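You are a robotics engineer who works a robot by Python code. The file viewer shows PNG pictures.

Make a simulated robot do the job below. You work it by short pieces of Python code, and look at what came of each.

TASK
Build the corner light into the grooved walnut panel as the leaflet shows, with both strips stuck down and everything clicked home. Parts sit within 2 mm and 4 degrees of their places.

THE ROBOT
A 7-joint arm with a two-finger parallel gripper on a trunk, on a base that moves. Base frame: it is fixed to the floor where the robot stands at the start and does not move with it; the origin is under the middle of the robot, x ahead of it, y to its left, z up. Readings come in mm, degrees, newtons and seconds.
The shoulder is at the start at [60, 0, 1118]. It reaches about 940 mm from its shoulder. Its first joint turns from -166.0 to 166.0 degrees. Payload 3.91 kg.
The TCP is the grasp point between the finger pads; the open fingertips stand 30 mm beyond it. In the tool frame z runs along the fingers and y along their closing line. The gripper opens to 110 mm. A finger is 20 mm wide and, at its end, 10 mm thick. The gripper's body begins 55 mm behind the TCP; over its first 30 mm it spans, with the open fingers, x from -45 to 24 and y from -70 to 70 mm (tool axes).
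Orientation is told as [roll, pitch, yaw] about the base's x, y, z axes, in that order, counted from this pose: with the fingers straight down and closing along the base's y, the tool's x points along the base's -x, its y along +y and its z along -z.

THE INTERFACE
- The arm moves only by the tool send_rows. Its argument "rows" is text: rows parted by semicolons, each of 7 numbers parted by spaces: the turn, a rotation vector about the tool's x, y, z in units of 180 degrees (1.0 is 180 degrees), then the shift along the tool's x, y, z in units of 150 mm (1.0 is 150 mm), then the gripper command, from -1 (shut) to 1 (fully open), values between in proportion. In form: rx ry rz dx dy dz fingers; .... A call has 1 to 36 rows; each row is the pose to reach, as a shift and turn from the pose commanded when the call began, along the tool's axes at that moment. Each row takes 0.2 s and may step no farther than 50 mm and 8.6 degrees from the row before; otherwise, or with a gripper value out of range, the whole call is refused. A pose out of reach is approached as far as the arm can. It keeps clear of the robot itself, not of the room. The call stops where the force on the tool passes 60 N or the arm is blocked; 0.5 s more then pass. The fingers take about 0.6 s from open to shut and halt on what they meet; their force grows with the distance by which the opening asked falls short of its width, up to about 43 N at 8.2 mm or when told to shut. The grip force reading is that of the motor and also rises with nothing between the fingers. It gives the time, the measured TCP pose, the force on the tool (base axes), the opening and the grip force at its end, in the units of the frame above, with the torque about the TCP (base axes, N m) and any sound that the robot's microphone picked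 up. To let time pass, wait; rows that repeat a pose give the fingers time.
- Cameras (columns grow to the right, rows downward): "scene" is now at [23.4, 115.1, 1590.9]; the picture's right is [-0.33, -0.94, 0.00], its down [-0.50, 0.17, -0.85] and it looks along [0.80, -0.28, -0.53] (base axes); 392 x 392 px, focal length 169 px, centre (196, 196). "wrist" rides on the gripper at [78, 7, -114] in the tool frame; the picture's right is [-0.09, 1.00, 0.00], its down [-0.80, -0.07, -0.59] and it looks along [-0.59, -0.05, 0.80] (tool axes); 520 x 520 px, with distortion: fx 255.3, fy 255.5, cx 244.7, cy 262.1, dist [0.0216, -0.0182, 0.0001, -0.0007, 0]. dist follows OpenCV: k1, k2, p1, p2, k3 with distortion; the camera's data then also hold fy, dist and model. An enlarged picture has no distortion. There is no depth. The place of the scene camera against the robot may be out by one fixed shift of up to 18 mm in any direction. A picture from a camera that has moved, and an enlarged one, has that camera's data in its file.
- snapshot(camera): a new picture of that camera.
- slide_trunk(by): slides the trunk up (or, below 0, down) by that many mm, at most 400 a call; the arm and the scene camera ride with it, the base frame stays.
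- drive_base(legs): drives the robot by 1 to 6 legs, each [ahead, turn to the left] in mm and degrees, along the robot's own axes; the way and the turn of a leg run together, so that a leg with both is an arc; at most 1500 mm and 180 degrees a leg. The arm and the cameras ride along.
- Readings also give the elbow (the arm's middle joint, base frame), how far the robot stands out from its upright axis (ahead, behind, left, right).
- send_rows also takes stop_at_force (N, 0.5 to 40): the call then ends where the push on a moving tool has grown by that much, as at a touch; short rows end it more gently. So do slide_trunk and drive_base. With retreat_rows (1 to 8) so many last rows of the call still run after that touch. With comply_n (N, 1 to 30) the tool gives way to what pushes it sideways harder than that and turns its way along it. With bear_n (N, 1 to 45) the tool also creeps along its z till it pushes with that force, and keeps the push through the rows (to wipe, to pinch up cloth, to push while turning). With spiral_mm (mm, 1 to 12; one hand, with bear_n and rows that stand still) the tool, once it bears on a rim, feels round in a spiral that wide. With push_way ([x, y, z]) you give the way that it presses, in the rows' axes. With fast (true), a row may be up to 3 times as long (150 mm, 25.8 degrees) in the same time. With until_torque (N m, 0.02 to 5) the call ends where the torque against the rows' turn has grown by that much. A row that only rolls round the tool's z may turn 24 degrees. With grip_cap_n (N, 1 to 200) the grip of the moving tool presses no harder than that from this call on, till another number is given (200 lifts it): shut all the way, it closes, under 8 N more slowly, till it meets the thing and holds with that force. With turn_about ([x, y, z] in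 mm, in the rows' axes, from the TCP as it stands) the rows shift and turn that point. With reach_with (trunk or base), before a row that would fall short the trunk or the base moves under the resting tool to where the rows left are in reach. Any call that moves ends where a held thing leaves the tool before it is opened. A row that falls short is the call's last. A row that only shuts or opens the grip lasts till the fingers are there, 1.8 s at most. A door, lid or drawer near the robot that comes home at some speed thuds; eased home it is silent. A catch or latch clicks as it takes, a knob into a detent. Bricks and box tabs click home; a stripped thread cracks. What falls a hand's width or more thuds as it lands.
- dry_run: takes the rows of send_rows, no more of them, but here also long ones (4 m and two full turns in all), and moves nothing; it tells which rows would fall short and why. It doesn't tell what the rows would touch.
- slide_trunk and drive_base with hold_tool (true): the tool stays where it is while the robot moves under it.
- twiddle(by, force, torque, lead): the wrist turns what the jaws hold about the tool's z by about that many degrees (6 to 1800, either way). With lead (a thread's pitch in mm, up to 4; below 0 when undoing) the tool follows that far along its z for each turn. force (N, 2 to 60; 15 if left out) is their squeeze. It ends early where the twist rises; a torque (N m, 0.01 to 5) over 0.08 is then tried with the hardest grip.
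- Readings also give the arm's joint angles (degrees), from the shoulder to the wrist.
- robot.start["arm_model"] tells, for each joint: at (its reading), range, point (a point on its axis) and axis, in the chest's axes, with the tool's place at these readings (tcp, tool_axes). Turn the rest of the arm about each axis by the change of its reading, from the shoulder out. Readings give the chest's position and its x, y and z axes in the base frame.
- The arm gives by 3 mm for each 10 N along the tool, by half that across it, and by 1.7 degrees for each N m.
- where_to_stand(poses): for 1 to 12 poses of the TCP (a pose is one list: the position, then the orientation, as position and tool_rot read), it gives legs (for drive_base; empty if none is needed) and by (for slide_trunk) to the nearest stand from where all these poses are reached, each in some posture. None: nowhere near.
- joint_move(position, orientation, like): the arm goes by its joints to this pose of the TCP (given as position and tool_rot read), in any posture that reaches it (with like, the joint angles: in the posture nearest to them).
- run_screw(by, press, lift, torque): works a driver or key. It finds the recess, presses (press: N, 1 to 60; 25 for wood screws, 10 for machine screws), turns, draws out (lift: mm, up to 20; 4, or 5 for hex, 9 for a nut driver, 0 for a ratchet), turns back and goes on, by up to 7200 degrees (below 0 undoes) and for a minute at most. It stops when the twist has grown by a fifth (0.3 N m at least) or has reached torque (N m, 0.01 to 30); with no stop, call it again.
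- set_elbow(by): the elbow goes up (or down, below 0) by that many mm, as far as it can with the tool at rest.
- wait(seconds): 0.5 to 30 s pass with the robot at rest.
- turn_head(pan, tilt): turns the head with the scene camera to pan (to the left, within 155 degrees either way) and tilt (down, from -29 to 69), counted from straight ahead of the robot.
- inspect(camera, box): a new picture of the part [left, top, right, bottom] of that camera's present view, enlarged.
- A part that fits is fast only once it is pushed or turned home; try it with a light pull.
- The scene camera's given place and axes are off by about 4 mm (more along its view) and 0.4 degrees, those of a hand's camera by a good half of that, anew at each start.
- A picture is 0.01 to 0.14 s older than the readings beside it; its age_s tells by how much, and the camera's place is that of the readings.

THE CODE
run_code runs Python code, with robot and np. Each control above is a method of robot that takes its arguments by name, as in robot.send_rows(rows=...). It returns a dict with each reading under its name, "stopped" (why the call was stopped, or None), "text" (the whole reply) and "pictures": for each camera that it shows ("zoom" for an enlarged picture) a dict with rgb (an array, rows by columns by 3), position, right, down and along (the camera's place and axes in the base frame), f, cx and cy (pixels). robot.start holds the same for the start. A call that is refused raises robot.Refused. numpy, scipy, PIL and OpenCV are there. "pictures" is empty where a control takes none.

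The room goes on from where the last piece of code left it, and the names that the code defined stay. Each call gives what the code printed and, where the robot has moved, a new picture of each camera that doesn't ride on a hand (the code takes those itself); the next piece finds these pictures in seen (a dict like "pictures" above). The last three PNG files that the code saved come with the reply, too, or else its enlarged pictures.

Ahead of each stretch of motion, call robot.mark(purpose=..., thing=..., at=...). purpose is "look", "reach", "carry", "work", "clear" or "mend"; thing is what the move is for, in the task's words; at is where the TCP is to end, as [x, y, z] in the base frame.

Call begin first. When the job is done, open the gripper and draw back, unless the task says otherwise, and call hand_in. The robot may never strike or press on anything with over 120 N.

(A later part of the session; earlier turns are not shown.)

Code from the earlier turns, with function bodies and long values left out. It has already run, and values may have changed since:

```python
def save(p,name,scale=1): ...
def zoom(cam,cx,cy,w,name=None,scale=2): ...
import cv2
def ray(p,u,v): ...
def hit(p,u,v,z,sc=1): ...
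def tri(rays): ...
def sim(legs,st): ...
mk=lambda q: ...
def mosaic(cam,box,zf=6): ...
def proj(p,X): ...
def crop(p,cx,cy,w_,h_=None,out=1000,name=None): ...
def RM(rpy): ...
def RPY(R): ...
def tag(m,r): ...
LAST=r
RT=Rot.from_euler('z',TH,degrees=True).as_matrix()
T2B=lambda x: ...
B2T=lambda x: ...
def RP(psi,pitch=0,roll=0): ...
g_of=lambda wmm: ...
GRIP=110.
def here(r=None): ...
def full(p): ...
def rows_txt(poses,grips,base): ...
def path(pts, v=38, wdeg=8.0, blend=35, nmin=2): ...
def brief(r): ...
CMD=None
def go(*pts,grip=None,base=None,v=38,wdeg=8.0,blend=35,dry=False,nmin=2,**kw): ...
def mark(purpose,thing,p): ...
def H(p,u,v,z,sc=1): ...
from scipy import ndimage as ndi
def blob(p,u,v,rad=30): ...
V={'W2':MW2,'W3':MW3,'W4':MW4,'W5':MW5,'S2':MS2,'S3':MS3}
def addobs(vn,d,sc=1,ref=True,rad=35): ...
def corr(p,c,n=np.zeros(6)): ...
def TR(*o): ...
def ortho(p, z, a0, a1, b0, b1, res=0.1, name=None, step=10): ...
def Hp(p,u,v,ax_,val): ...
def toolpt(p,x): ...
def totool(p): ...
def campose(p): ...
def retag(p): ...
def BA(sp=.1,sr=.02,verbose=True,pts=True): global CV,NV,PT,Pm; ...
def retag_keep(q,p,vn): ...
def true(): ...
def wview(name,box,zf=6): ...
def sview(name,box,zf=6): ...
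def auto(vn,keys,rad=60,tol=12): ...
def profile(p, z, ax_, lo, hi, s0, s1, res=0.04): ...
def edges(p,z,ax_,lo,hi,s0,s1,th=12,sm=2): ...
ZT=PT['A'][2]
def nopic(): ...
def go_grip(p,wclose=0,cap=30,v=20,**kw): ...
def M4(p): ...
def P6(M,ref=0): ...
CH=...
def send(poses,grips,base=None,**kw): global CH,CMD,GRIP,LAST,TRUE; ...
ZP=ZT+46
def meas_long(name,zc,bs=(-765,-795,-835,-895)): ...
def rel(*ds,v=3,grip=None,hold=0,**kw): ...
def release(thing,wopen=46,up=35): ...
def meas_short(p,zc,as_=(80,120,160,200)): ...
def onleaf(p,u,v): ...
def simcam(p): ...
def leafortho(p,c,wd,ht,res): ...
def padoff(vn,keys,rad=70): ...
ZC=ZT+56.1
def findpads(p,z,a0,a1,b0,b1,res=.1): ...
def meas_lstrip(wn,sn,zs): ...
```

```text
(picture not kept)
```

```python
def lpads(p,zs,ac,b_end):
    out=[]
    for i in range(3):
        bc=b_end-4-49.71*i
        for da in(-4.3,4.3):
            a_=ac+da+.0046*(-670-bc);t,c=profile(p,zs,1,bc-6.5 ,bc+(6.5 if i else 3.9),a_-.7,a_+.7);y=c[:,2].max()-c[:,2];y=np.clip(y-.35*y.max(),0,.3*y.max())
            if i: out.append(round(float((t*y).sum()/y.sum()+4+49.71*i),2))
    return out
for sn,z,ac in(('S22',902.4,270.3),('S23',898,266.9),('S24',896.8,268.2)):
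    print(sn,B2T(V[sn]['position']),lpads(CV[sn],z,ac,-671),[ (blob(V[sn],*proj(CV[sn],T2B(PT[k])),12)[0]-proj(CV[sn],T2B(PT[k]))) for k in 'ABE'])
save(np.vstack([ortho(CV[sn],z,250,290,-735,-650,.08) for sn,z in(('S23',898),('S24',896.8))]),'a.png')
```

```text
S22 [-218.23 -473.74 1552.5 ] [-670.31, -670.38, -670.32, -670.38] [array([0.17, 0.01]), array([0.16, 0.22]), array([-0.06,  0.  ])]
S23 [-218.26 -473.83 1552.5 ] [-670.13, -670.13, -670.21, -670.24] [array([ 0.16, -0.05]), array([0.15, 0.16]), array([-0.08, -0.06])]
S24 [-218.43 -473.68 1552.5 ] [-671.61, -671.52, -671.72, -671.68] [array([0.16, 0.  ]), array([0.15, 0.24]), array([ 0.03, -0.07])]
at 67 s; pictures: a.png
```

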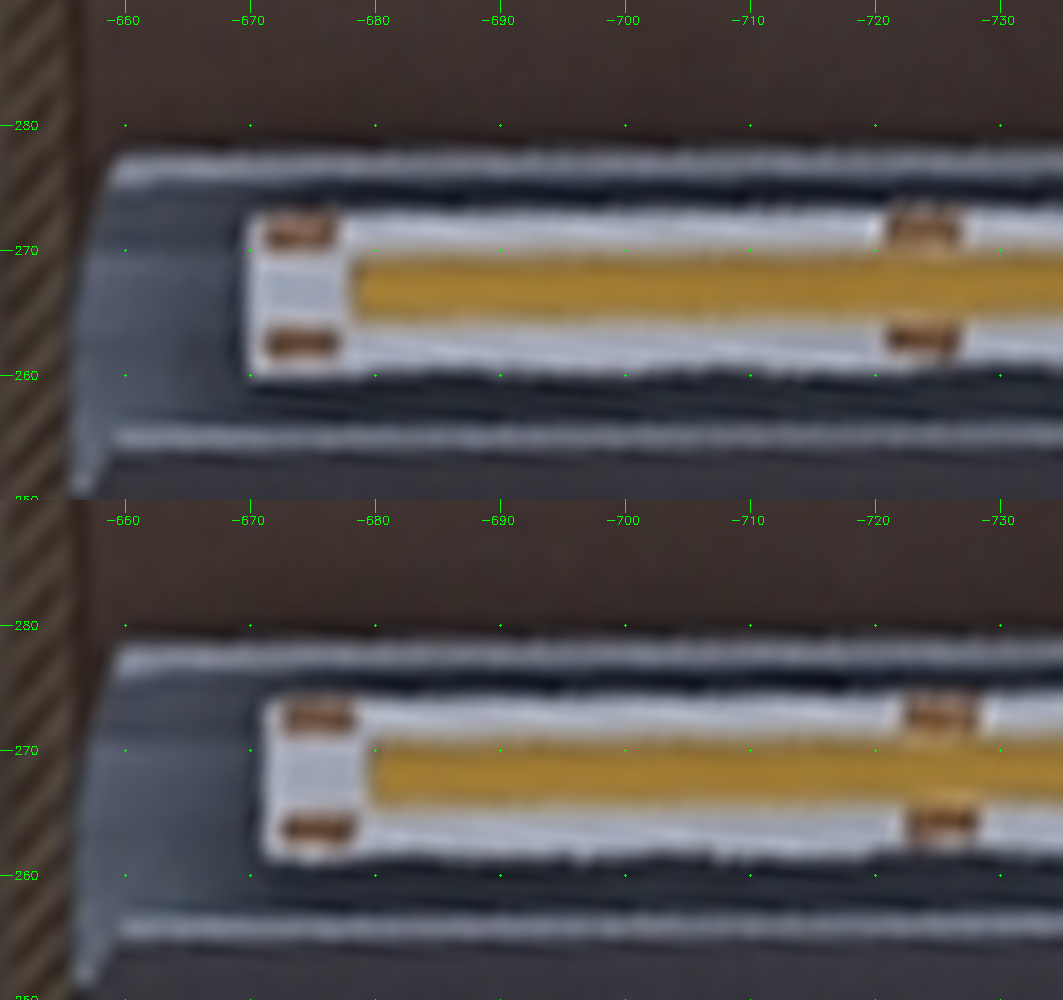

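```python
r=rel([.4,.9,0,0],v=6,hold=1)
p=wview('W25',[170,0,370,290]);pa=sview('S25',[205,160,270,225])
meas_lstrip('W25','S25',TRUE[2]-28.2);print(lpads(pa,896.8,268.4,-670.7));nopic()
```

```text
t 67.6 TRUE [ 268.52 -878.73  925.    -89.53   -0.03    0.06] err [-2.13 -0.93 -0.1  -0.08 -0.03  0.06] vsCH [-0.06 -0.34 -1.4  -0.06  0.05  0.15] 
  F [0.21 0.36 1.9 ] M [ 0.    0.   -0.03] w 11.3 gf 18.6 q [27.5, 38.9, -6.5, 104.9, 6.9, 36.5, 52.2] trunk 1117.8 []
-790 [(256.96, 560), (258.12, -317), (261.68, 909)] [(278.4, 124), (278.84, 263), (280.0, -841)] [(328.36, 245), (333.8, -154)]
-830 [(257.2, 521), (258.36, -237), (261.88, 507)] [(278.6, 165), (279.04, 157), (280.2, -770)] [(328.56, 218)]
-865 [(257.4, 228), (259.04, -111)] [(278.8, 137), (280.4, -447)] [(328.8, 207)]
[(264.49, -874.57, 8), (272.78, -874.04, 13), (263.78, -824.35, 13), (272.45, -824.3, 12)]
[(265.01, -775.23, 8), (272.96, -775.2, 9), (264.44, -725.29, 7), (272.4, -725.2, 9)]
[-671.66, -671.62, -671.75, -671.8]
at 68 s; pictures: scene, n.png
```

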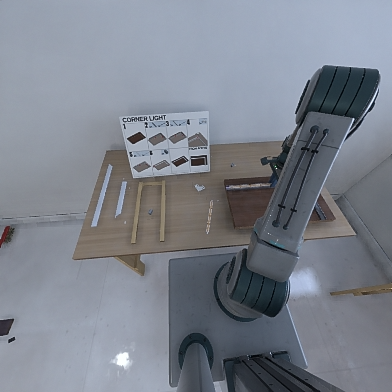

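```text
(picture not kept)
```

```python
r=rel([.1,.9,.3,0],v=6,hold=1)
p=wview('W26',[170,0,370,290]);pa=sview('S26',[205,160,270,225])
meas_lstrip('W26','S26',TRUE[2]-28.2);print(lpads(pa,TRUE[2]-28.2,268.4,-670.7));nopic()
```

```text
t 68.3 TRUE [ 268.78 -878.74  925.16  -89.6    -0.      0.1 ] err [-1.97 -1.84 -0.24 -0.15 -0.    0.1 ] vsCH [ 0.1  -1.25 -1.54 -0.14  0.08  0.18] 
  F [ 0.58 -0.89  0.9 ] M [-0.01 -0.03 -0.01] w 11.3 gf 18.5 q [27.4, 38.9, -6.5, 105.0, 6.9, 36.5, 52.4] trunk 1117.8 []
-790 [(257.36, 653), (258.52, -360)] [(278.8, 133), (279.24, 283), (280.4, -904)] [(328.88, 232), (334.28, -147)]
-830 [(257.56, 528), (258.68, -237)] [(278.96, 152), (279.4, 160), (280.6, -750)] [(329.04, 220)]
-865 [(257.72, 233), (259.36, -112)] [(279.12, 125), (280.76, -432)] [(329.2, 196)]
[(264.8, -874.6, 8), (273.07, -874.06, 13), (264.14, -824.36, 13), (272.8, -824.3, 13)]
[(264.86, -774.46, 8), (272.89, -774.32, 9), (264.38, -724.46, 8), (272.37, -724.33, 8)]
[-670.75, -670.69, -670.9, -670.93]
at 68 s; pictures: scene, n.png
```

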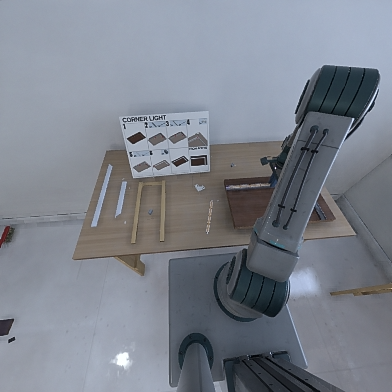

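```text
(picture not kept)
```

```python
r=send([CMD],22,CMD)
ZS=ZT+42.1+1.5+1.15
p=wview('W27',[170,0,370,290]);pa=sview('S27',[205,160,270,225])
meas_lstrip('W27','S27',ZS);print(lpads(pa,ZS,268.8,-670.7));save(p,'a.png',.5);save(ortho(pa,ZS,250,295,-790,-650,.12),'b.png')
```

```text
t 68.9 TRUE [ 269.51 -877.56  926.57  -89.53   -0.08    0.02] err [-1.24 -0.66  1.17 -0.08 -0.08  0.02] vsCH [ 0.83 -0.07 -0.13 -0.07  0.    0.1 ] 
  F [-0.84  0.34  0.9 ] M [ 0.01 -0.01  0.  ] w 22.1 gf 0.0 q [27.2, 38.9, -6.6, 104.9, 6.9, 36.5, 52.5] trunk 1117.8 ['mean force: [-0.12, -0.39, 0.72]']
-790 [(256.68, 623), (257.84, -180)] [(279.96, -954)] [(328.76, 225), (334.68, -151)]
-830 [(256.92, 510)] [(280.16, -855)] [(328.96, 232)]
-865 [(257.12, 273), (258.24, 269)] [(279.16, 160), (280.36, -1035)] [(329.2, 185)]
[(264.45, -924.55, 14), (273.2, -924.5, 13), (264.25, -874.45, 14), (273.0, -874.4, 13), (264.01, -824.34, 13), (272.8, -824.25, 13), (263.78, -775.32, 9), (272.54, -775.56, 7)]
[]
[-671.23, -670.83, -673.7, -670.82]
at 69 s; pictures: scene, a.png, b.png
```

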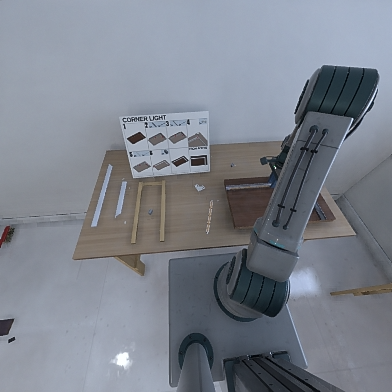

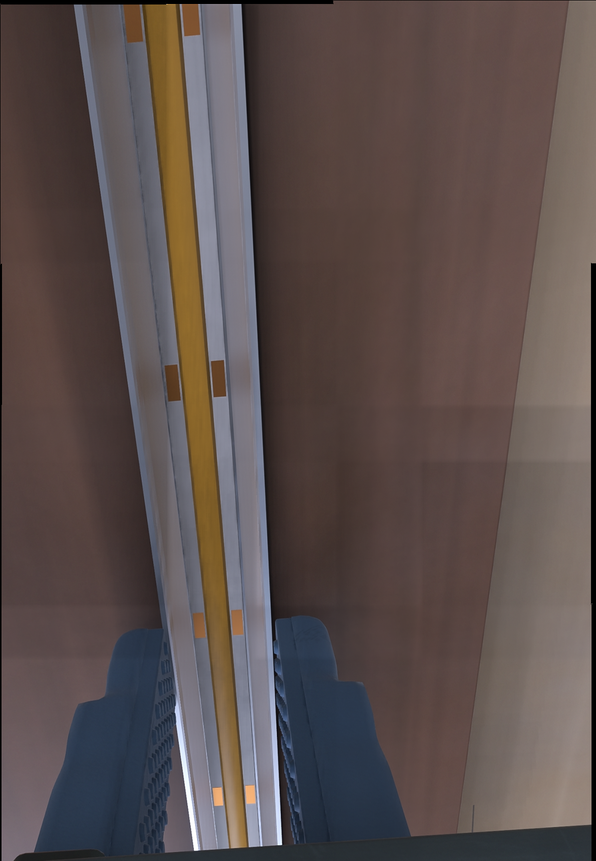

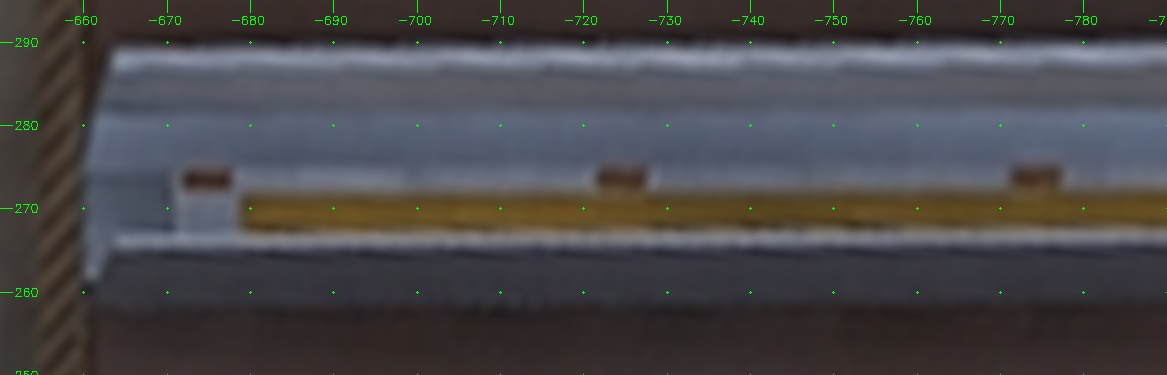

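```python
aL=lambda b_:269.05+.0046*(-740.5-b_)
def pressL(b_,z): return np.array([aL(b_)-12.7,b_,z,-89.74,0,-7])
mark('work','long strip',pressL(-848.5,916))
base=TRUE.copy()
r=go(base+full([0,3,6]),pressL(-848.5,932),pressL(-848.5,919.5),base=base,v=16,wdeg=4,blend=5)
p=wview('W28',[200,150,330,290]);save(p,'a.png',1)
print(edges(p,ZC,0,254,286,-833,-828,th=200))
```

```text
t 70.3 TRUE [ 257.52 -848.42  918.    -89.55    0.07   -6.87] err [ 0.68  0.08 -1.5   0.19  0.07  0.13] vsCH [ 1.55  0.03 -1.66  0.12  0.08  0.24] 
  F [ 0.58  0.56 -0.6 ] M [-0.05 -0.03 -0.01] w 22.1 gf 0.0 q [21.6, 39.8, -9.4, 105.6, 4.3, 41.1, 57.9] trunk 1117.8 []
[(257.08, 696), (258.24, -402), (263.6, -203), (266.6, -380), (271.8, 218), (275.24, 311), (280.44, -466)]
at 70 s; pictures: scene, a.png
```

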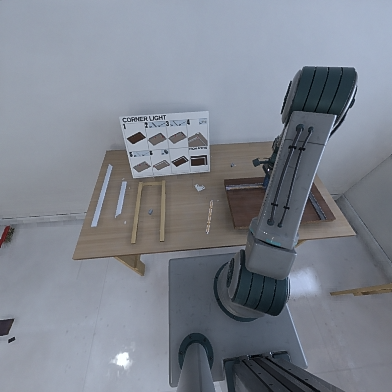

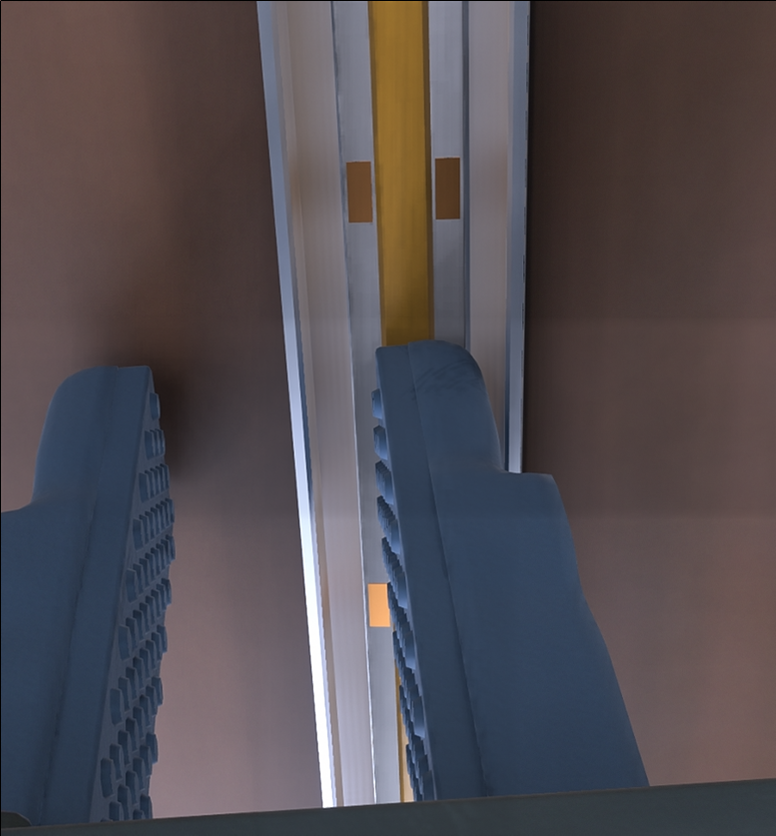

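```python
r=rel([-1.4,0,-.7],[-1.4,0,-9.5],v=4,hold=2)
p=wview('W29',[200,150,330,290]);save(p,'a.png',.8)
```

```text
t 71.8 TRUE [ 255.67 -848.95  917.06  -89.58    0.07   -6.18] err [ 0.23 -0.45  7.06  0.16  0.07  0.82] vsCH [ 1.12 -0.5   6.9   0.09  0.08  0.93] 
  F [-0.91  0.47 16.4 ] M [ 0.03 -0.24  0.03] w 21.5 gf 0.0 q [21.8, 39.8, -9.2, 106.0, 4.6, 40.1, 57.5] trunk 1117.2 ['mean force: [-0.4, 0.56, 16.25]']
at 72 s; pictures: scene, a.png
```

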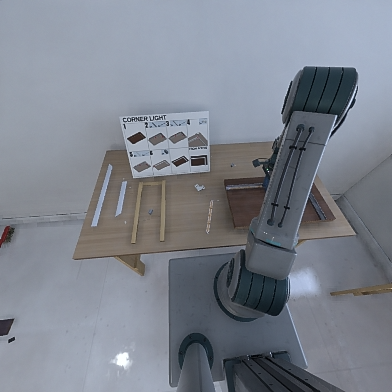

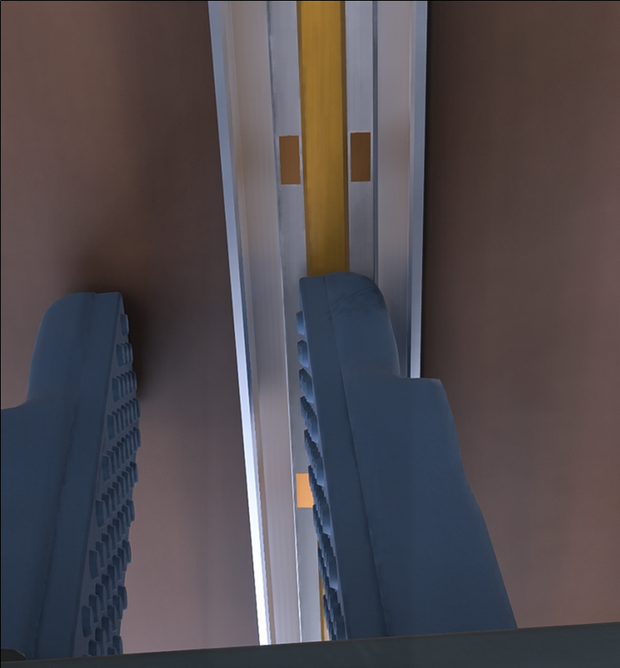

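```python
def dab(dxy,lift=13,F0=18):
    base=CMD.copy();F=LAST['contact_force'][2];dz=float(np.clip((F-F0)/2.4,-2,2));L=np.hypot(*dxy)
    up=base+full([0,0,lift]);ov=up+full([*dxy,0]);dn=base+full([*dxy,dz])
    P=[base+full([0,0,lift*.75]),up]+list(path([up,ov],42))+[ov*.5+dn*.5,dn,dn]
    return send(P,GRIP,base)
for i in range(4):
    mark('work','long strip',pressL(-848.5+40*(i+1),917))
    r=dab([-.18,40])
    if r['stopped'] or not 8<r['contact_force'][2]<30: break
p=wview('W30',[170,60,340,290]);save(p,'a.png',.6)
print(findpads(p,ZS,255,285,-760,-660),edges(p,ZC,1,-668,-652,257.6,258,th=100),edges(p,ZP,1,-668,-652,235,245,th=60))
```

```text
t 73.3 TRUE [ 255.39 -808.03  917.18  -89.5    -0.03   -6.41] err [ 0.12  0.47  7.85  0.24 -0.03  0.59] vsCH [ 1.06  0.42  7.69  0.17 -0.03  0.69] 
  F [-0.06  0.54 18.9 ] M [ 0.01 -0.26 -0.02] w 21.5 gf 0.1 q [18.3, 38.2, -8.1, 109.7, 3.9, 38.2, 62.3] trunk 1118.8 []
t 74.8 TRUE [ 254.28 -768.77  916.31  -89.55   -0.08   -6.3 ] err [-0.81 -0.27  6.61  0.19 -0.08  0.7 ] vsCH [ 0.18 -0.32  6.46  0.12 -0.08  0.8 ] 
  F [-2.79 -0.66 19.5 ] M [-0.02 -0.25  0.05] w 21.6 gf 0.2 q [13.7, 36.9, -8.1, 112.8, 4.6, 36.7, 66.2] trunk 1118.8 []
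t 76.3 TRUE [ 255.15 -727.43  917.41  -89.5    -0.05   -6.43] err [ 0.24  1.07  7.08  0.24 -0.05  0.57] vsCH [ 1.28  1.03  6.93  0.17 -0.04  0.67] 
  F [-2.76  1.62 17.7 ] M [ 0.02 -0.2  -0.05] w 21.6 gf 0.1 q [8.8, 35.8, -8.0, 115.0, 5.3, 35.8, 70.3] trunk 1118.7 []
t 77.8 TRUE [ 255.2  -689.26  917.06  -89.6     0.04   -6.33] err [ 0.48 -0.76  6.85  0.14  0.04  0.67] vsCH [ 1.56 -0.81  6.7   0.08  0.05  0.77] 
  F [-1.31  0.16 16.3 ] M [-0.05 -0.26  0.  ] w 21.9 gf 0.0 q [3.9, 35.0, -7.9, 116.9, 6.1, 34.9, 74.6] trunk 1118.7 []
[(263.23, -726.68, 11), (263.27, -676.54, 13)] [(-657.52, -112), (-656.68, 140), (-656.08, -159), (-655.12, -137), (-654.56, 134), (-653.96, -115), (-653.64, 142), (-653.12, -155), (-652.72, 100), (-652.32, -147)] [(-661.32, 279), (-660.48, -94), (-660.08, 130), (-659.44, -138), (-659.04, 78), (-658.4, -122), (-657.76, 121), (-657.16, -100), (-656.84, 129), (-656.24, -135), (-655.68, 96), (-655.4, -186)]
at 78 s; pictures: scene, a.png
```

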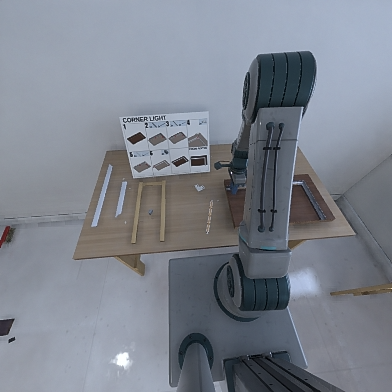

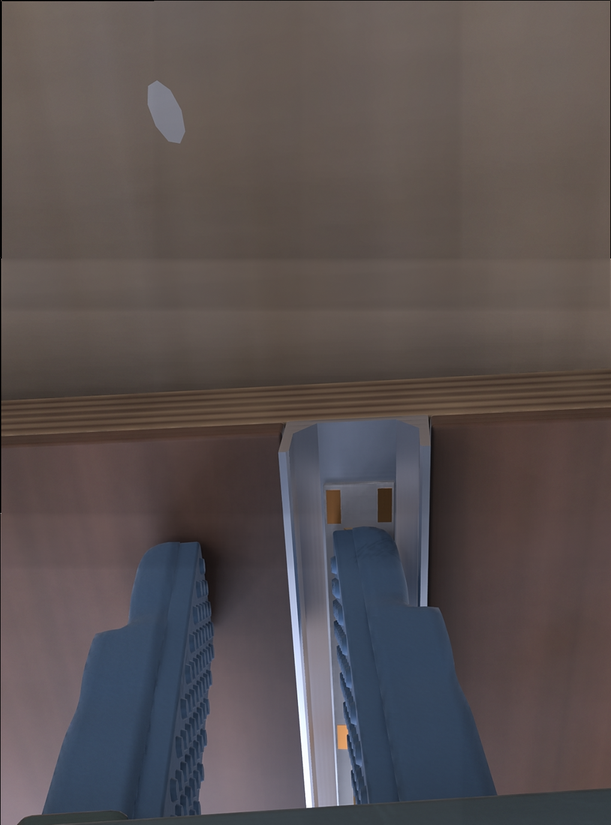

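```python
print('floor end',edges(p,ZS-1.15,1,-666,-656,265,270,th=60),'strip end',edges(p,ZS,1,-681,-668,262.8,263.8,th=60))
for i,d in enumerate((200,40,40,40)):
    mark('work','long strip',pressL(CMD[1]-d,917))
    r=dab([.0046*d,-d],lift=14 if i==0 else 13)
    if r['stopped'] or not 8<r['contact_force'][2]<30: break
p=wview('W31',[170,0,340,290]);save(p,'a.png',.6)
print(findpads(p,ZS,255,285,-1040,-900))
```

```text
floor end [(-662.28, -103), (-661.8, 111), (-661.12, -107), (-660.76, 127), (-660.08, -142), (-659.4, 88), (-659.04, -130), (-658.4, 132), (-657.8, -102), (-657.44, 134), (-656.84, -141), (-656.48, 90)] strip end [(-679.68, -231), (-673.52, 369), (-672.6, -150)]
t 80.3 TRUE [ 255.76 -887.92  916.63  -89.52    0.01   -6.42] err [0.11 0.58 7.13 0.22 0.01 0.58] vsCH [0.96 0.53 6.97 0.15 0.01 0.68] 
  F [-3.23  1.44 20.5 ] M [ 0.07 -0.22  0.05] w 21.6 gf 0.0 q [26.0, 42.0, -9.1, 101.6, 4.0, 42.3, 54.2] trunk 1118.3 []
t 81.8 TRUE [ 254.99 -928.01  915.74  -89.57   -0.08   -6.39] err [-0.84  0.49  5.2   0.17 -0.08  0.61] vsCH [-0.04  0.44  5.04  0.1  -0.08  0.72] 
  F [-2.83  0.29 16.6 ] M [ 0.04 -0.17  0.03] w 21.6 gf 0.0 q [29.5, 44.4, -9.5, 96.5, 4.0, 44.9, 50.7] trunk 1118.3 []
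t 83.3 TRUE [ 256.18 -967.98  915.22  -89.5     0.02   -6.41] err [0.16 0.52 5.26 0.24 0.02 0.59] vsCH [0.91 0.47 5.09 0.17 0.02 0.69] 
  F [-2.42  1.73 17.9 ] M [ 0.08 -0.16  0.05] w 21.6 gf 0.0 q [33.0, 47.1, -9.8, 90.8, 4.2, 47.7, 47.4] trunk 1118.3 []
t 84.8 TRUE [  255.76 -1008.77   916.85   -89.48    -0.01    -6.39] err [-0.44 -0.27  6.93  0.26 -0.01  0.61] vsCH [ 0.27 -0.32  6.76  0.19 -0.    0.71] 
  F [-0.93  1.1  15.1 ] M [ 0.06 -0.2  -0.01] w 21.7 gf 0.1 q [37.1, 50.2, -8.7, 84.1, 3.0, 51.0, 45.5] trunk 1118.4 []
[(264.2, -973.8, 13), (272.92, -973.73, 13), (263.95, -923.8, 14), (272.7, -923.75, 13)]
at 85 s; pictures: scene, a.png
```

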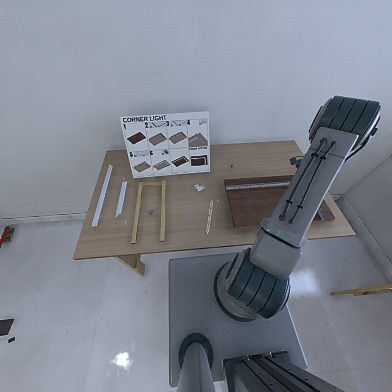

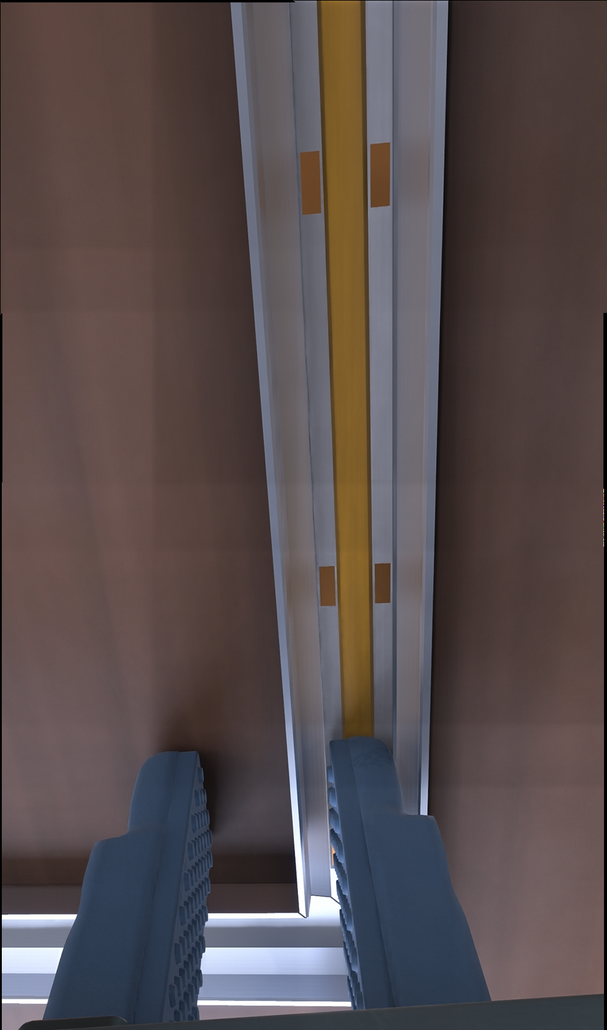

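```python
pa=sview('S31',[205,160,270,225]);print(lpads(pa,ZS,268.8,-670.7)[1::2])
r=rel([0,0,4.2],[0,3.2,4.2],v=3,hold=2)
pa=sview('S32',[205,160,270,225]);print(lpads(pa,ZS,268.8,-670.2)[1::2])
p=wview('W32',[170,0,340,290]);print(findpads(p,ZS,255,285,-1040,-900));save(ortho(pa,ZS,250,295,-790,-650,.12),'b.png')
```

```text
[-670.9, -670.95]
t 86.1 TRUE [  256.81 -1006.78   916.     -89.65    -0.24    -6.51] err [ 0.62 -1.48  1.88  0.09 -0.24  0.49] vsCH [ 1.32 -1.53  1.71  0.02 -0.23  0.59] 
  F [-0.92 -2.86  6.  ] M [-0.08 -0.07 -0.02] w 22.0 gf 0.1 q [36.7, 49.8, -8.9, 84.5, 2.9, 50.8, 45.8] trunk 1119.5 ['mean force: [0.47, -4.26, 6.48]']
[-670.96, -670.97]
[(265.35, -971.68, 13), (274.01, -971.62, 13), (265.13, -922.05, 14), (273.8, -922.05, 13)]
at 86 s; pictures: scene, b.png
```

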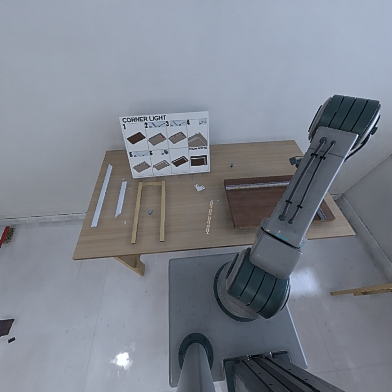

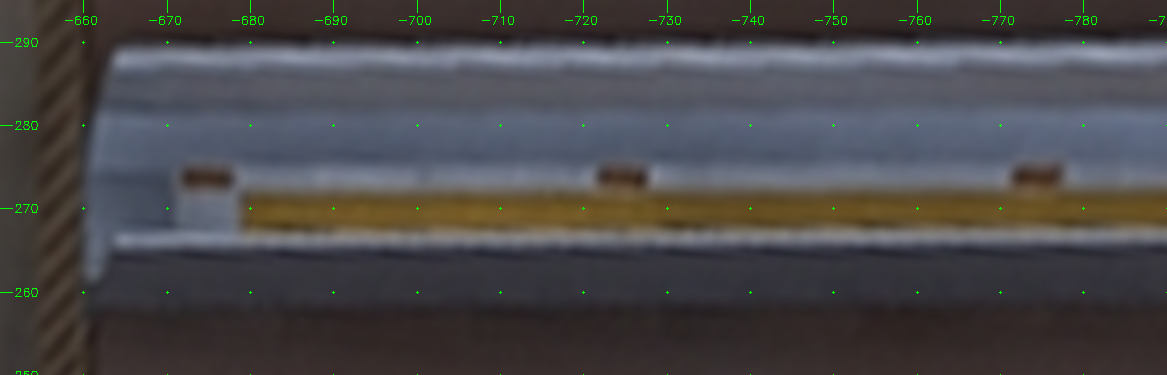

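```python
r=rel([0,3,.6],v=3,hold=2)
pa=sview('S33',[205,160,270,225]);print(lpads(pa,ZS,268.8,-670.2)[1::2])
p=wview('W33',[170,0,340,290]);print([(x[1]-TRUE[1]) for x in findpads(p,ZS,255,285,-1040,-900)]);save(ortho(pa,ZS,250,295,-790,-650,.16),'b.png')
```

```text
t 87.0 TRUE [  254.98 -1006.68   917.97   -89.99    -0.4     -6.67] err [-1.22 -4.38  3.26 -0.25 -0.4   0.33] vsCH [-0.51 -4.44  3.09 -0.31 -0.39  0.43] 
  F [-1.13 -6.54  7.4 ] M [-0.19 -0.13 -0.08] w 22.0 gf 0.1 q [36.4, 49.8, -9.1, 84.7, 2.9, 50.7, 46.3] trunk 1119.5 ['mean force: [0.56, -6.46, 7.29]']
[-670.9, -670.82]
[np.float64(33.33400941594323), np.float64(33.3840094159433), np.float64(83.56400941594325), np.float64(83.58400941594323)]
at 87 s; pictures: scene, b.png
```

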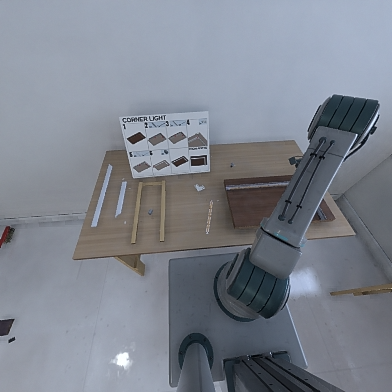

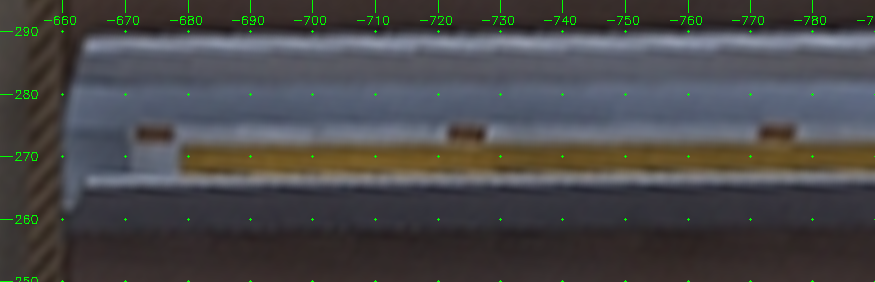

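```python
mark('reach','short strip',[153.07,-567.05,868])
base=P6(CH,CMD[3])
r=go([base[0],base[1]-2,950,-89.74,0,-6],[165,-600,950,-20,0,0],[153.07,-567.05,925,-14.33],[153.07,-567.05,879,-14.33],base=base,blend=22)
p=wview('W34',[170,0,340,290]);save(p,'a.png',.5)
SP=[f's{i}{s_}' for i in range(5) for s_ in 'rl'];padoff('W34',SP)
```

```text
t 90.7 TRUE [ 154.53 -567.35  877.31  -14.5    -0.19    0.1 ] err [ 1.46 -0.3  -1.69 -0.17 -0.19  0.1 ] vsCH [ 1.46 -0.3  -1.69 -0.17 -0.19  0.1 ] 
  F [ 0.32 -0.71 -0.4 ] M [0. 0. 0.] w 22.2 gf 0.0 q [-3.1, 31.4, 5.0, 140.2, -17.3, 8.7, 39.7] trunk 1119.4 []
s0r [ 0.04 -0.21  0.  ] 2882 | s0l [ 0.03 -0.19  0.  ] 2923 | s1r [ 0.05 -0.19  0.  ] 1613 | s1l [ 0.06 -0.18  0.  ] 1628 | s2r [-0.   -0.25  0.  ] 1034 | s2l [ 0.04 -0.2   0.  ] 1034 | s3r [-0.07 -0.23  0.  ] 684 | s3l [-0.04 -0.24  0.  ] 678 |
at 91 s; pictures: scene, a.png
```

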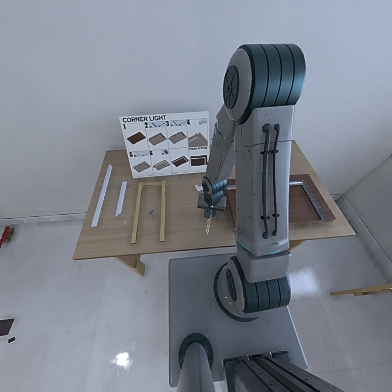

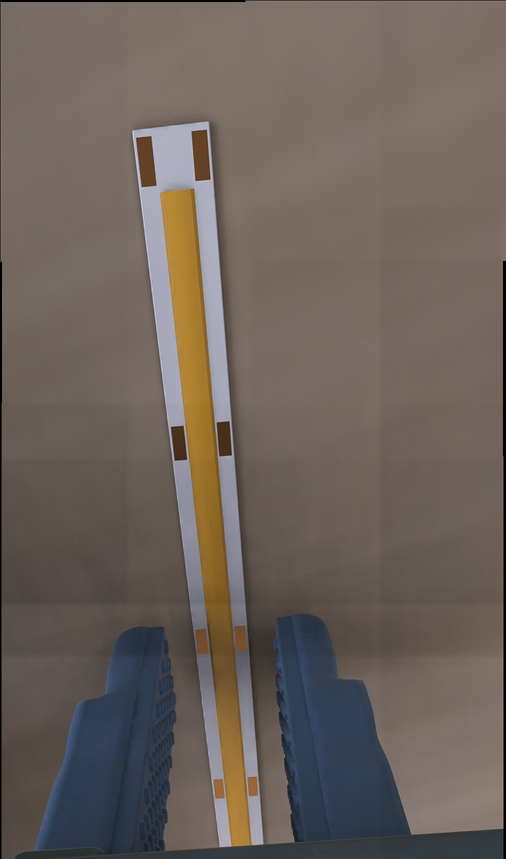

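```python
r=rel([-.8,.2,-10.6,.1,.1,-.05],v=5,hold=3)
def meanF(r): return np.array(r.get('mean force',r['contact_force']))@RT
print(meanF(r));nopic()
```

```text
t 92.2 TRUE [ 154.32 -566.56  869.67  -14.6    -0.08    0.02] err [ 2.05  0.29  1.27 -0.37 -0.18  0.07] vsCH [ 2.05  0.29  1.27 -0.37 -0.18  0.07] 
  F [-0.16 -1.31  8.5 ] M [-0.01  0.09  0.01] w 22.2 gf 0.1 q [-4.1, 32.9, 4.1, 139.9, -17.3, 7.6, 40.0] trunk 1119.4 ['mean force: [-0.26, -0.8, 8.19]']
[-0.47 -0.7   8.19]
at 92 s; pictures: scene, n.png
```

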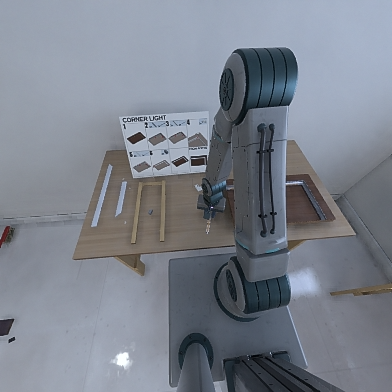

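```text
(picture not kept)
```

```python
base=CMD.copy();up=base+full([0,0,1.8])
r=send([up,up,up],[22,22,0],base,grip_cap_n=16)
p=wview('W35',[170,0,340,290]);save(p,'a.png',.5);padoff('W35',SP)
```

```text
t 94.1 TRUE [ 153.38 -565.67  869.57  -14.46   -0.     -0.02] err [ 1.11  1.18 -0.63 -0.23 -0.1   0.03] vsCH [ 1.11  1.18 -0.63 -0.23 -0.1   0.03] 
  F [0.98 0.14 3.6 ] M [-0.02  0.04 -0.01] w 11.0 gf 17.0 q [-3.9, 32.9, 4.3, 139.8, -17.3, 7.8, 39.9] trunk 1119.4 ['mean force: [-0.23, -0.44, 3.73]']
s0r [-0.38  1.9   0.  ] 3185 | s0l [-0.36  1.91  0.  ] 3230 | s1r [-0.41  1.71  0.  ] 1746 | s1l [-0.35  1.72  0.  ] 1753 | s2r [-0.43  1.44  0.  ] 1064 | s2l [-0.35  1.43  0.  ] 1078 | s3r [-0.53  1.25  0.  ] 708 | s3l [-0.46  1.1   0.  ] 635 |
at 94 s; pictures: scene, a.png
```

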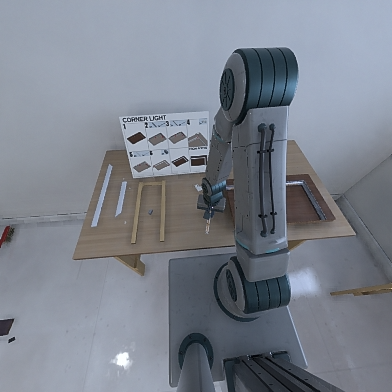

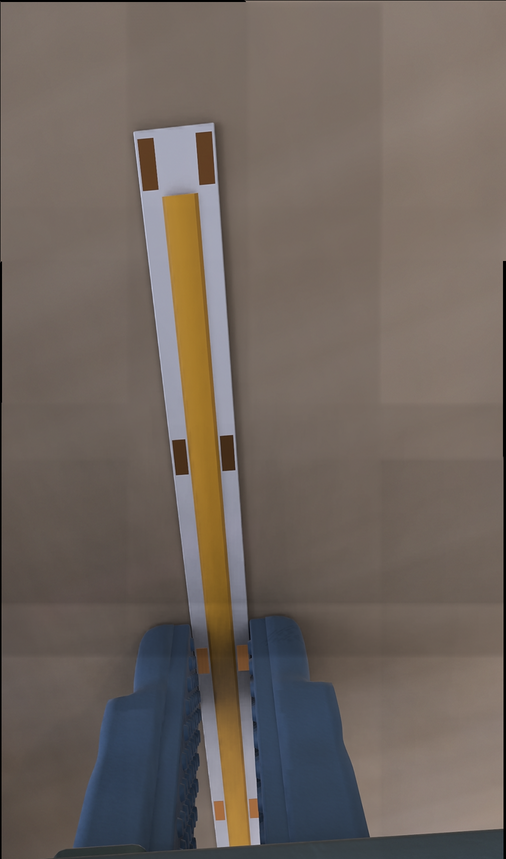

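```python
bS=lambda a_:-1041.3+.0046*(a_-168.5)
mark('carry','short strip',[169.2,-1041.3,925.5])
base=CMD.copy()
r=go([base[0],base[1],955,-14.3],[175,-990,958,0],[168.2,-1041.3,931,.35],base=base,blend=45,v=32)
def meas_sstrip(wn,zs):
    p=CV[wn]
    for a_ in(76,115,150): 
        e=edges(p,ZC,1,-1057,-1026,a_-3,a_+3,th=200);print(a_,e[:2],e[-4:])
    print(findpads(p,zs,75,230,-1055,-1028))
    c=edges(p,ZC,1,-1057,-1026,73,79,th=200)[0][0]+.6
    print('channel end',edges(p,ZC,0,64,77,c-.2,c+.2,th=80),'strip end',edges(p,zs,0,76,86,c+9,c+13,th=80))
p=wview('W36',[170,0,340,290]);save(p,'a.png',.5);meas_sstrip('W36',TRUE[2]-30.3)
```

```text
t 98.3 TRUE [  170.07 -1040.72   928.9      0.29    -0.18     0.04] err [ 1.87  0.58 -2.1  -0.06 -0.18  0.04] vsCH [ 1.87  0.58 -2.1  -0.06 -0.18  0.04] 
  F [-0.38 -0.62 -0.1 ] M [ 0.02  0.   -0.02] w 11.0 gf 17.0 q [63.8, 43.0, 14.9, 97.2, -15.1, 41.7, -40.9] trunk 1119.1 []
76 [(-1052.52, 702), (-1051.36, -248)] [(-1051.36, -248), (-1034.6, 475), (-1030.56, -254), (-1029.4, -567)]
115 [(-1052.24, 549), (-1051.04, -416)] [(-1038.84, -201), (-1038.24, 674), (-1034.96, -651), (-1029.04, -559)]
150 [(-1051.96, 456), (-1050.76, -285)] [(-1043.84, -427), (-1038.12, 587), (-1034.84, -564), (-1028.8, -570)]
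[(85.4, -1036.7, 13), (85.46, -1045.38, 13), (127.38, -1036.55, 12), (127.4, -1045.25, 12), (169.45, -1036.49, 13), (169.52, -1045.13, 14), (211.6, -1045.0, 13), (211.64, -1036.48, 11)]
channel end [(66.76, 1015), (71.96, 282)] strip end [(81.4, 887)]
at 98 s; pictures: scene, a.png
```

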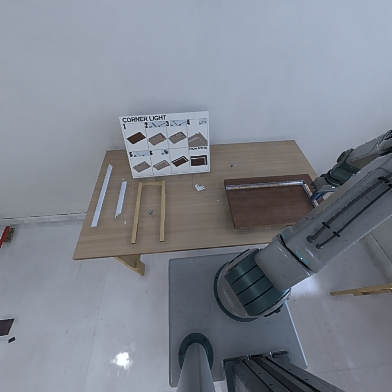

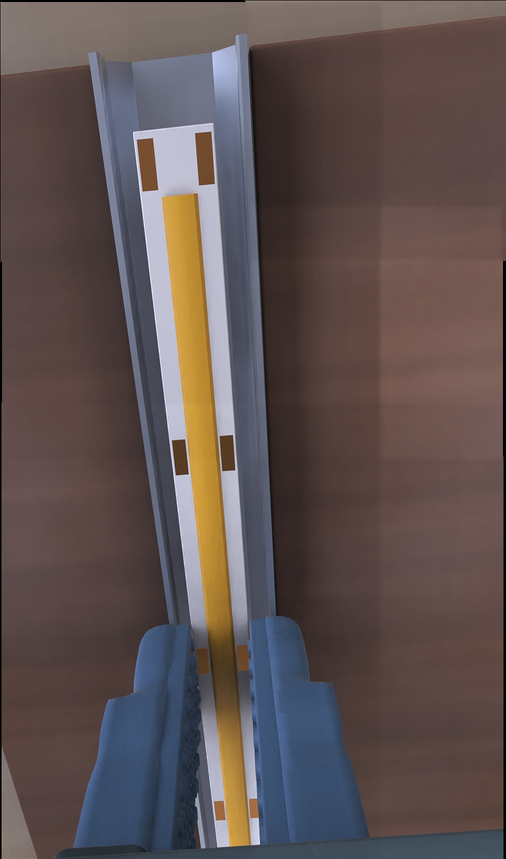

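```python
r=rel([.6,.5,-2.6,.3],v=6,hold=1)
p=wview('W37',[170,0,340,290]);meas_sstrip('W37',TRUE[2]-30.3);nopic()
```

```text
t 99.0 TRUE [  170.4  -1041.58   926.13     0.27    -0.11    -0.09] err [ 1.6  -0.78 -2.27 -0.38 -0.11 -0.09] vsCH [ 1.6  -0.78 -2.27 -0.38 -0.11 -0.09] 
  F [-0.07 -0.6  -0.4 ] M [-0.   -0.04  0.02] w 11.0 gf 17.5 q [63.6, 43.3, 14.7, 97.1, -15.2, 41.4, -40.6] trunk 1119.1 []
76 [(-1053.72, 694), (-1052.56, -219)] [(-1035.76, 449), (-1031.76, -240), (-1030.64, -694), (-1030.32, -314)]
115 [(-1053.44, 551), (-1052.28, -301)] [(-1039.08, 647), (-1035.88, -650), (-1031.92, 207), (-1030.28, -544)]
150 [(-1053.16, 440), (-1051.52, -207)] [(-1039.0, 568), (-1035.76, -582), (-1031.72, 215), (-1030.04, -649)]
[(85.7, -1037.6, 13), (85.75, -1046.29, 13), (127.7, -1037.45, 12), (127.7, -1046.15, 12), (169.76, -1037.41, 13), (169.81, -1046.05, 14), (211.86, -1045.91, 13), (211.89, -1037.38, 11)]
channel end [(67.44, 949), (70.92, 275)] strip end [(81.72, 886), (81.92, -83)]
at 99 s; pictures: scene, n.png
```

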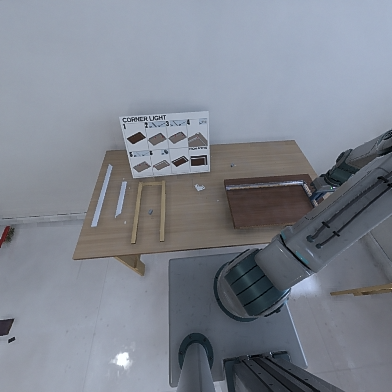

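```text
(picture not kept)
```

```python
base=CMD.copy();t_=base+full([-.7,0,-.2])
r=send([t_,t_,t_],[0,0,22],base)
p=wview('W38',[170,0,340,290]);meas_sstrip('W38',ZS);save(p,'a.png',.5)
```

```text
t 99.9 TRUE [  168.13 -1041.49   925.92     0.32    -0.1     -0.15] err [ 0.03 -0.69 -2.28 -0.33 -0.1  -0.15] vsCH [ 0.03 -0.69 -2.28 -0.33 -0.1  -0.15] 
  F [-0.03 -0.1   0.3 ] M [-0.   -0.01 -0.03] w 22.2 gf 0.1 q [63.7, 43.2, 14.7, 97.4, -15.2, 41.2, -40.7] trunk 1119.1 ['mean force: [-0.15, 0.28, -0.37]']
76 [(-1054.2, 766), (-1036.2, 325)] [(-1036.2, 325), (-1032.24, -253), (-1031.08, -847), (-1030.76, -318)]
115 [(-1053.88, 543), (-1052.72, -227)] [(-1036.4, -375), (-1035.88, 220), (-1031.92, -262), (-1030.76, -456)]
150 [(-1053.6, 458), (-1044.2, -361)] [(-1039.0, 430), (-1036.16, -264), (-1031.64, -221), (-1030.44, -686)]
[(83.45, -1038.3, 13), (83.55, -1047.0, 13), (125.55, -1037.95, 13), (167.63, -1037.65, 14), (167.7, -1046.35, 14), (209.66, -1037.35, 14), (209.75, -1046.05, 14)]
channel end [(65.16, 1073), (69.84, 288)] strip end [(79.48, 283)]
at 100 s; pictures: scene, a.png
```

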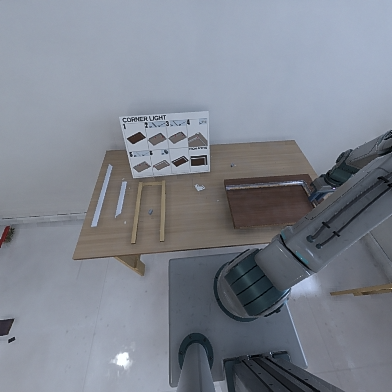

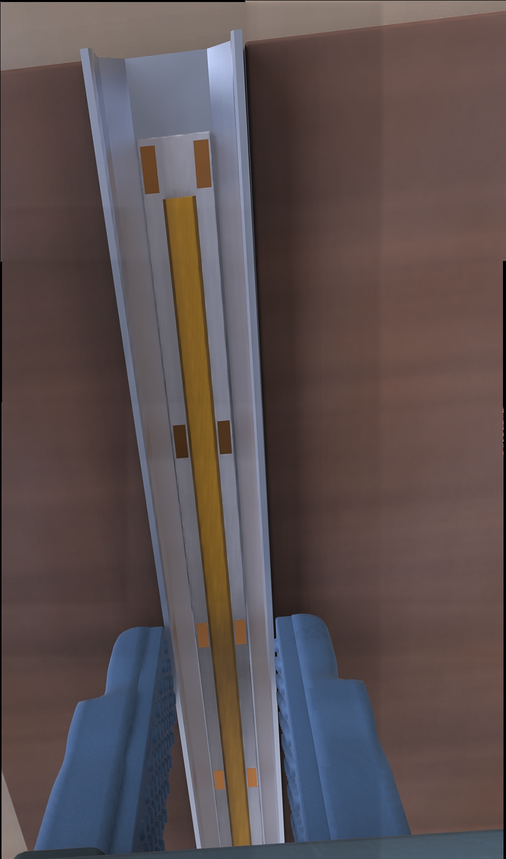

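```python
def pressS(a_,z): return np.array([a_,bS(a_)-13.3,z,.4,0,-7])
mark('work','short strip',pressS(99,917))
base=CMD.copy();off=full([0,0,2.2])
r=go(base+full([-3,0,6]),pressS(99,933)+off,pressS(99,920)+off,base=base,v=22,wdeg=5,blend=5)
p=wview('W39',[200,150,330,290]);save(p,'a.png',.8)
```

```text
t 101.5 TRUE [   99.73 -1054.02   920.02     0.46    -0.38    -6.89] err [ 0.73  0.89 -2.18  0.06 -0.38  0.11] vsCH [ 0.73  0.89 -2.18  0.06 -0.38  0.11] 
  F [ 0.54 -0.67 -0.6 ] M [ 0.02  0.02 -0.01] w 22.2 gf 0.1 q [66.5, 38.5, 10.0, 108.0, -19.7, 29.3, -41.7] trunk 1119.1 []
at 102 s; pictures: scene, a.png
```

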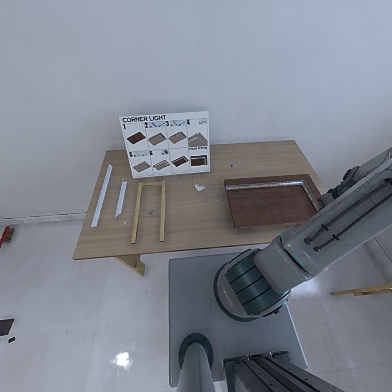

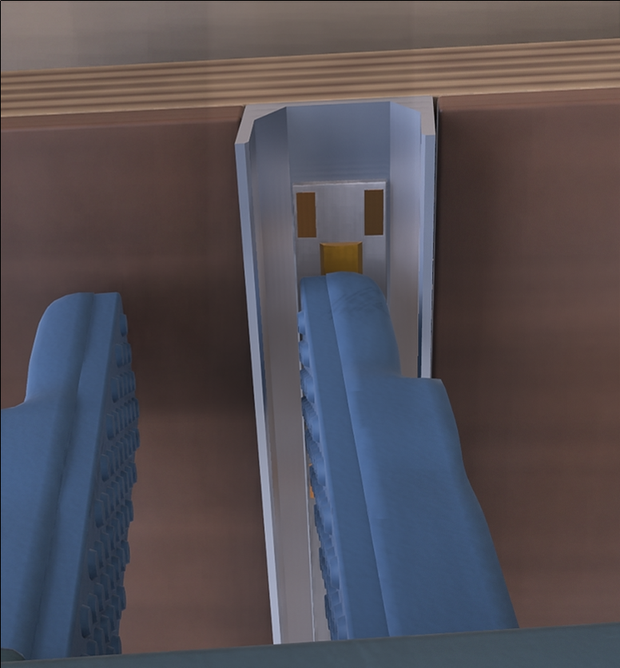

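```python
r=rel([0,0,-11],v=6,hold=2)
for i in range(4):
    if r['stopped'] or not 8<r['contact_force'][2]<30: break
    mark('work','short strip',pressS(CMD[0]+35,917))
    r=dab([35,.16],lift=13.5)
p=wview('W40',[170,0,340,290]);save(p,'a.png',.6)
print(findpads(p,ZS,150,270,-1055,-1028))
```

```text
t 102.8 TRUE [   99.56 -1055.01   916.44     0.47    -0.45    -6.65] err [ 0.56 -0.1   5.24  0.07 -0.45  0.35] vsCH [ 0.56 -0.1   5.24  0.07 -0.45  0.35] 
  F [ 0.11  0.38 16.9 ] M [0.29 0.03 0.01] w 22.0 gf 0.1 q [66.6, 39.2, 10.0, 107.7, -19.7, 29.1, -41.8] trunk 1117.9 ['mean force: [-1.15, 0.54, 17.0]']
t 104.5 TRUE [  135.74 -1054.36   915.95     0.5     -0.43    -6.75] err [ 1.74  0.4   5.21  0.1  -0.43  0.25] vsCH [ 1.74  0.4   5.21  0.1  -0.43  0.25] 
  F [-1.61 -0.17 16.1 ] M [ 0.25  0.07 -0.01] w 22.1 gf 0.1 q [62.8, 41.1, 9.7, 103.5, -19.2, 31.5, -39.3] trunk 1118.0 []
t 106.0 TRUE [  170.4  -1053.96   916.4      0.38    -0.54    -6.76] err [ 1.4   0.64  6.45 -0.02 -0.54  0.24] vsCH [ 1.4   0.64  6.45 -0.02 -0.54  0.24] 
  F [-0.73  0.73 18.6 ] M [ 0.29  0.08 -0.01] w 21.9 gf 0.0 q [59.3, 43.3, 9.5, 98.7, -18.7, 34.2, -37.1] trunk 1118.2 []
t 107.7 TRUE [  205.33 -1054.96   916.74     0.4     -0.43    -6.74] err [ 1.33 -0.53  6.54 -0.   -0.43  0.26] vsCH [ 1.33 -0.53  6.54 -0.   -0.43  0.26] 
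  F [-1.2   0.55 16.3 ] M [0.26 0.09 0.04] w 21.7 gf 0.1 q [56.9, 45.9, 10.7, 93.4, -19.5, 37.5, -34.2] trunk 1118.0 []
t 109.2 TRUE [  239.28 -1053.83   917.14     0.42    -0.48    -6.83] err [ 0.28  0.45  7.64  0.02 -0.48  0.17] vsCH [ 0.28  0.45  7.64  0.02 -0.48  0.17] 
  F [-1.75  0.81 18.2 ] M [ 0.28  0.13 -0.01] w 22.0 gf 0.1 q [53.9, 48.5, 10.5, 87.8, -19.0, 40.5, -32.7] trunk 1118.2 []
[(167.75, -1036.3, 13), (167.85, -1045.05, 14), (210.05, -1035.95, 13), (210.15, -1044.7, 13)]
at 109 s; pictures: scene, a.png
```

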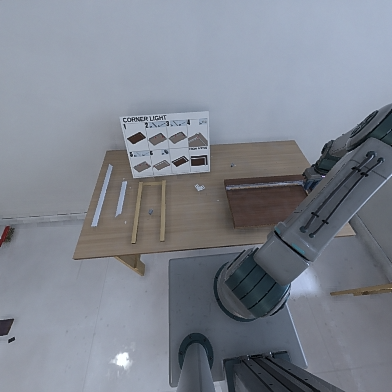

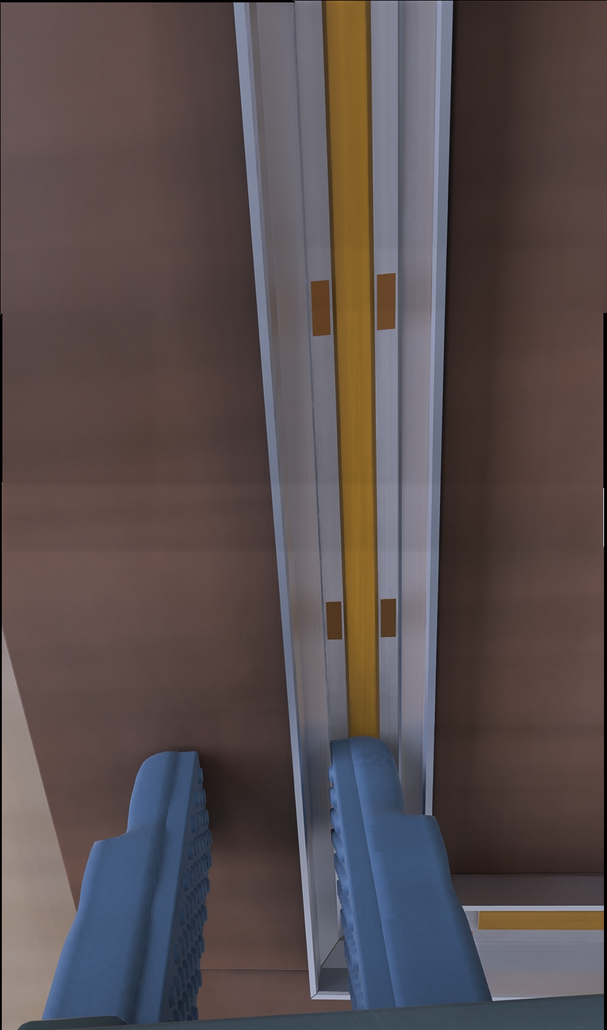

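```python
def sgap(p):
    pd=findpads(p,ZS,190,230,-1055,-1028);e=edges(p,ZC,0,255,263,-1012,-1004,th=150)
    print(pd,e,'pad-TCP',np.mean([x[0] for x in pd])-B2T(p['tcp'])[0])
sgap(CV['W40'])
r=rel([0,0,5.6],[6,0,5.6],v=3,hold=2)
p=wview('W41',[170,100,340,290]);sgap(p);nopic()
```

```text
[(210.05, -1035.95, 13), (210.15, -1044.7, 13)] [(259.28, 840), (260.44, -592)] pad-TCP -29.179201813399658
t 110.9 TRUE [  242.89 -1054.48   916.35     0.56     0.1     -6.57] err [-2.11 -0.2   1.26  0.16  0.1   0.43] vsCH [-2.11 -0.2   1.26  0.16  0.1   0.43] 
  F [-6.18  0.2   7.2 ] M [0.14 0.25 0.12] w 22.3 gf 0.4 q [53.5, 48.9, 10.4, 86.8, -19.0, 41.7, -32.8] trunk 1118.6 ['mean force: [-7.18, -0.52, 6.81]']
[(210.2, -1044.51, 12), (210.3, -1035.85, 12)] [(258.96, 782), (260.12, -763)] pad-TCP -32.64193989431456
at 111 s; pictures: scene, n.png
```

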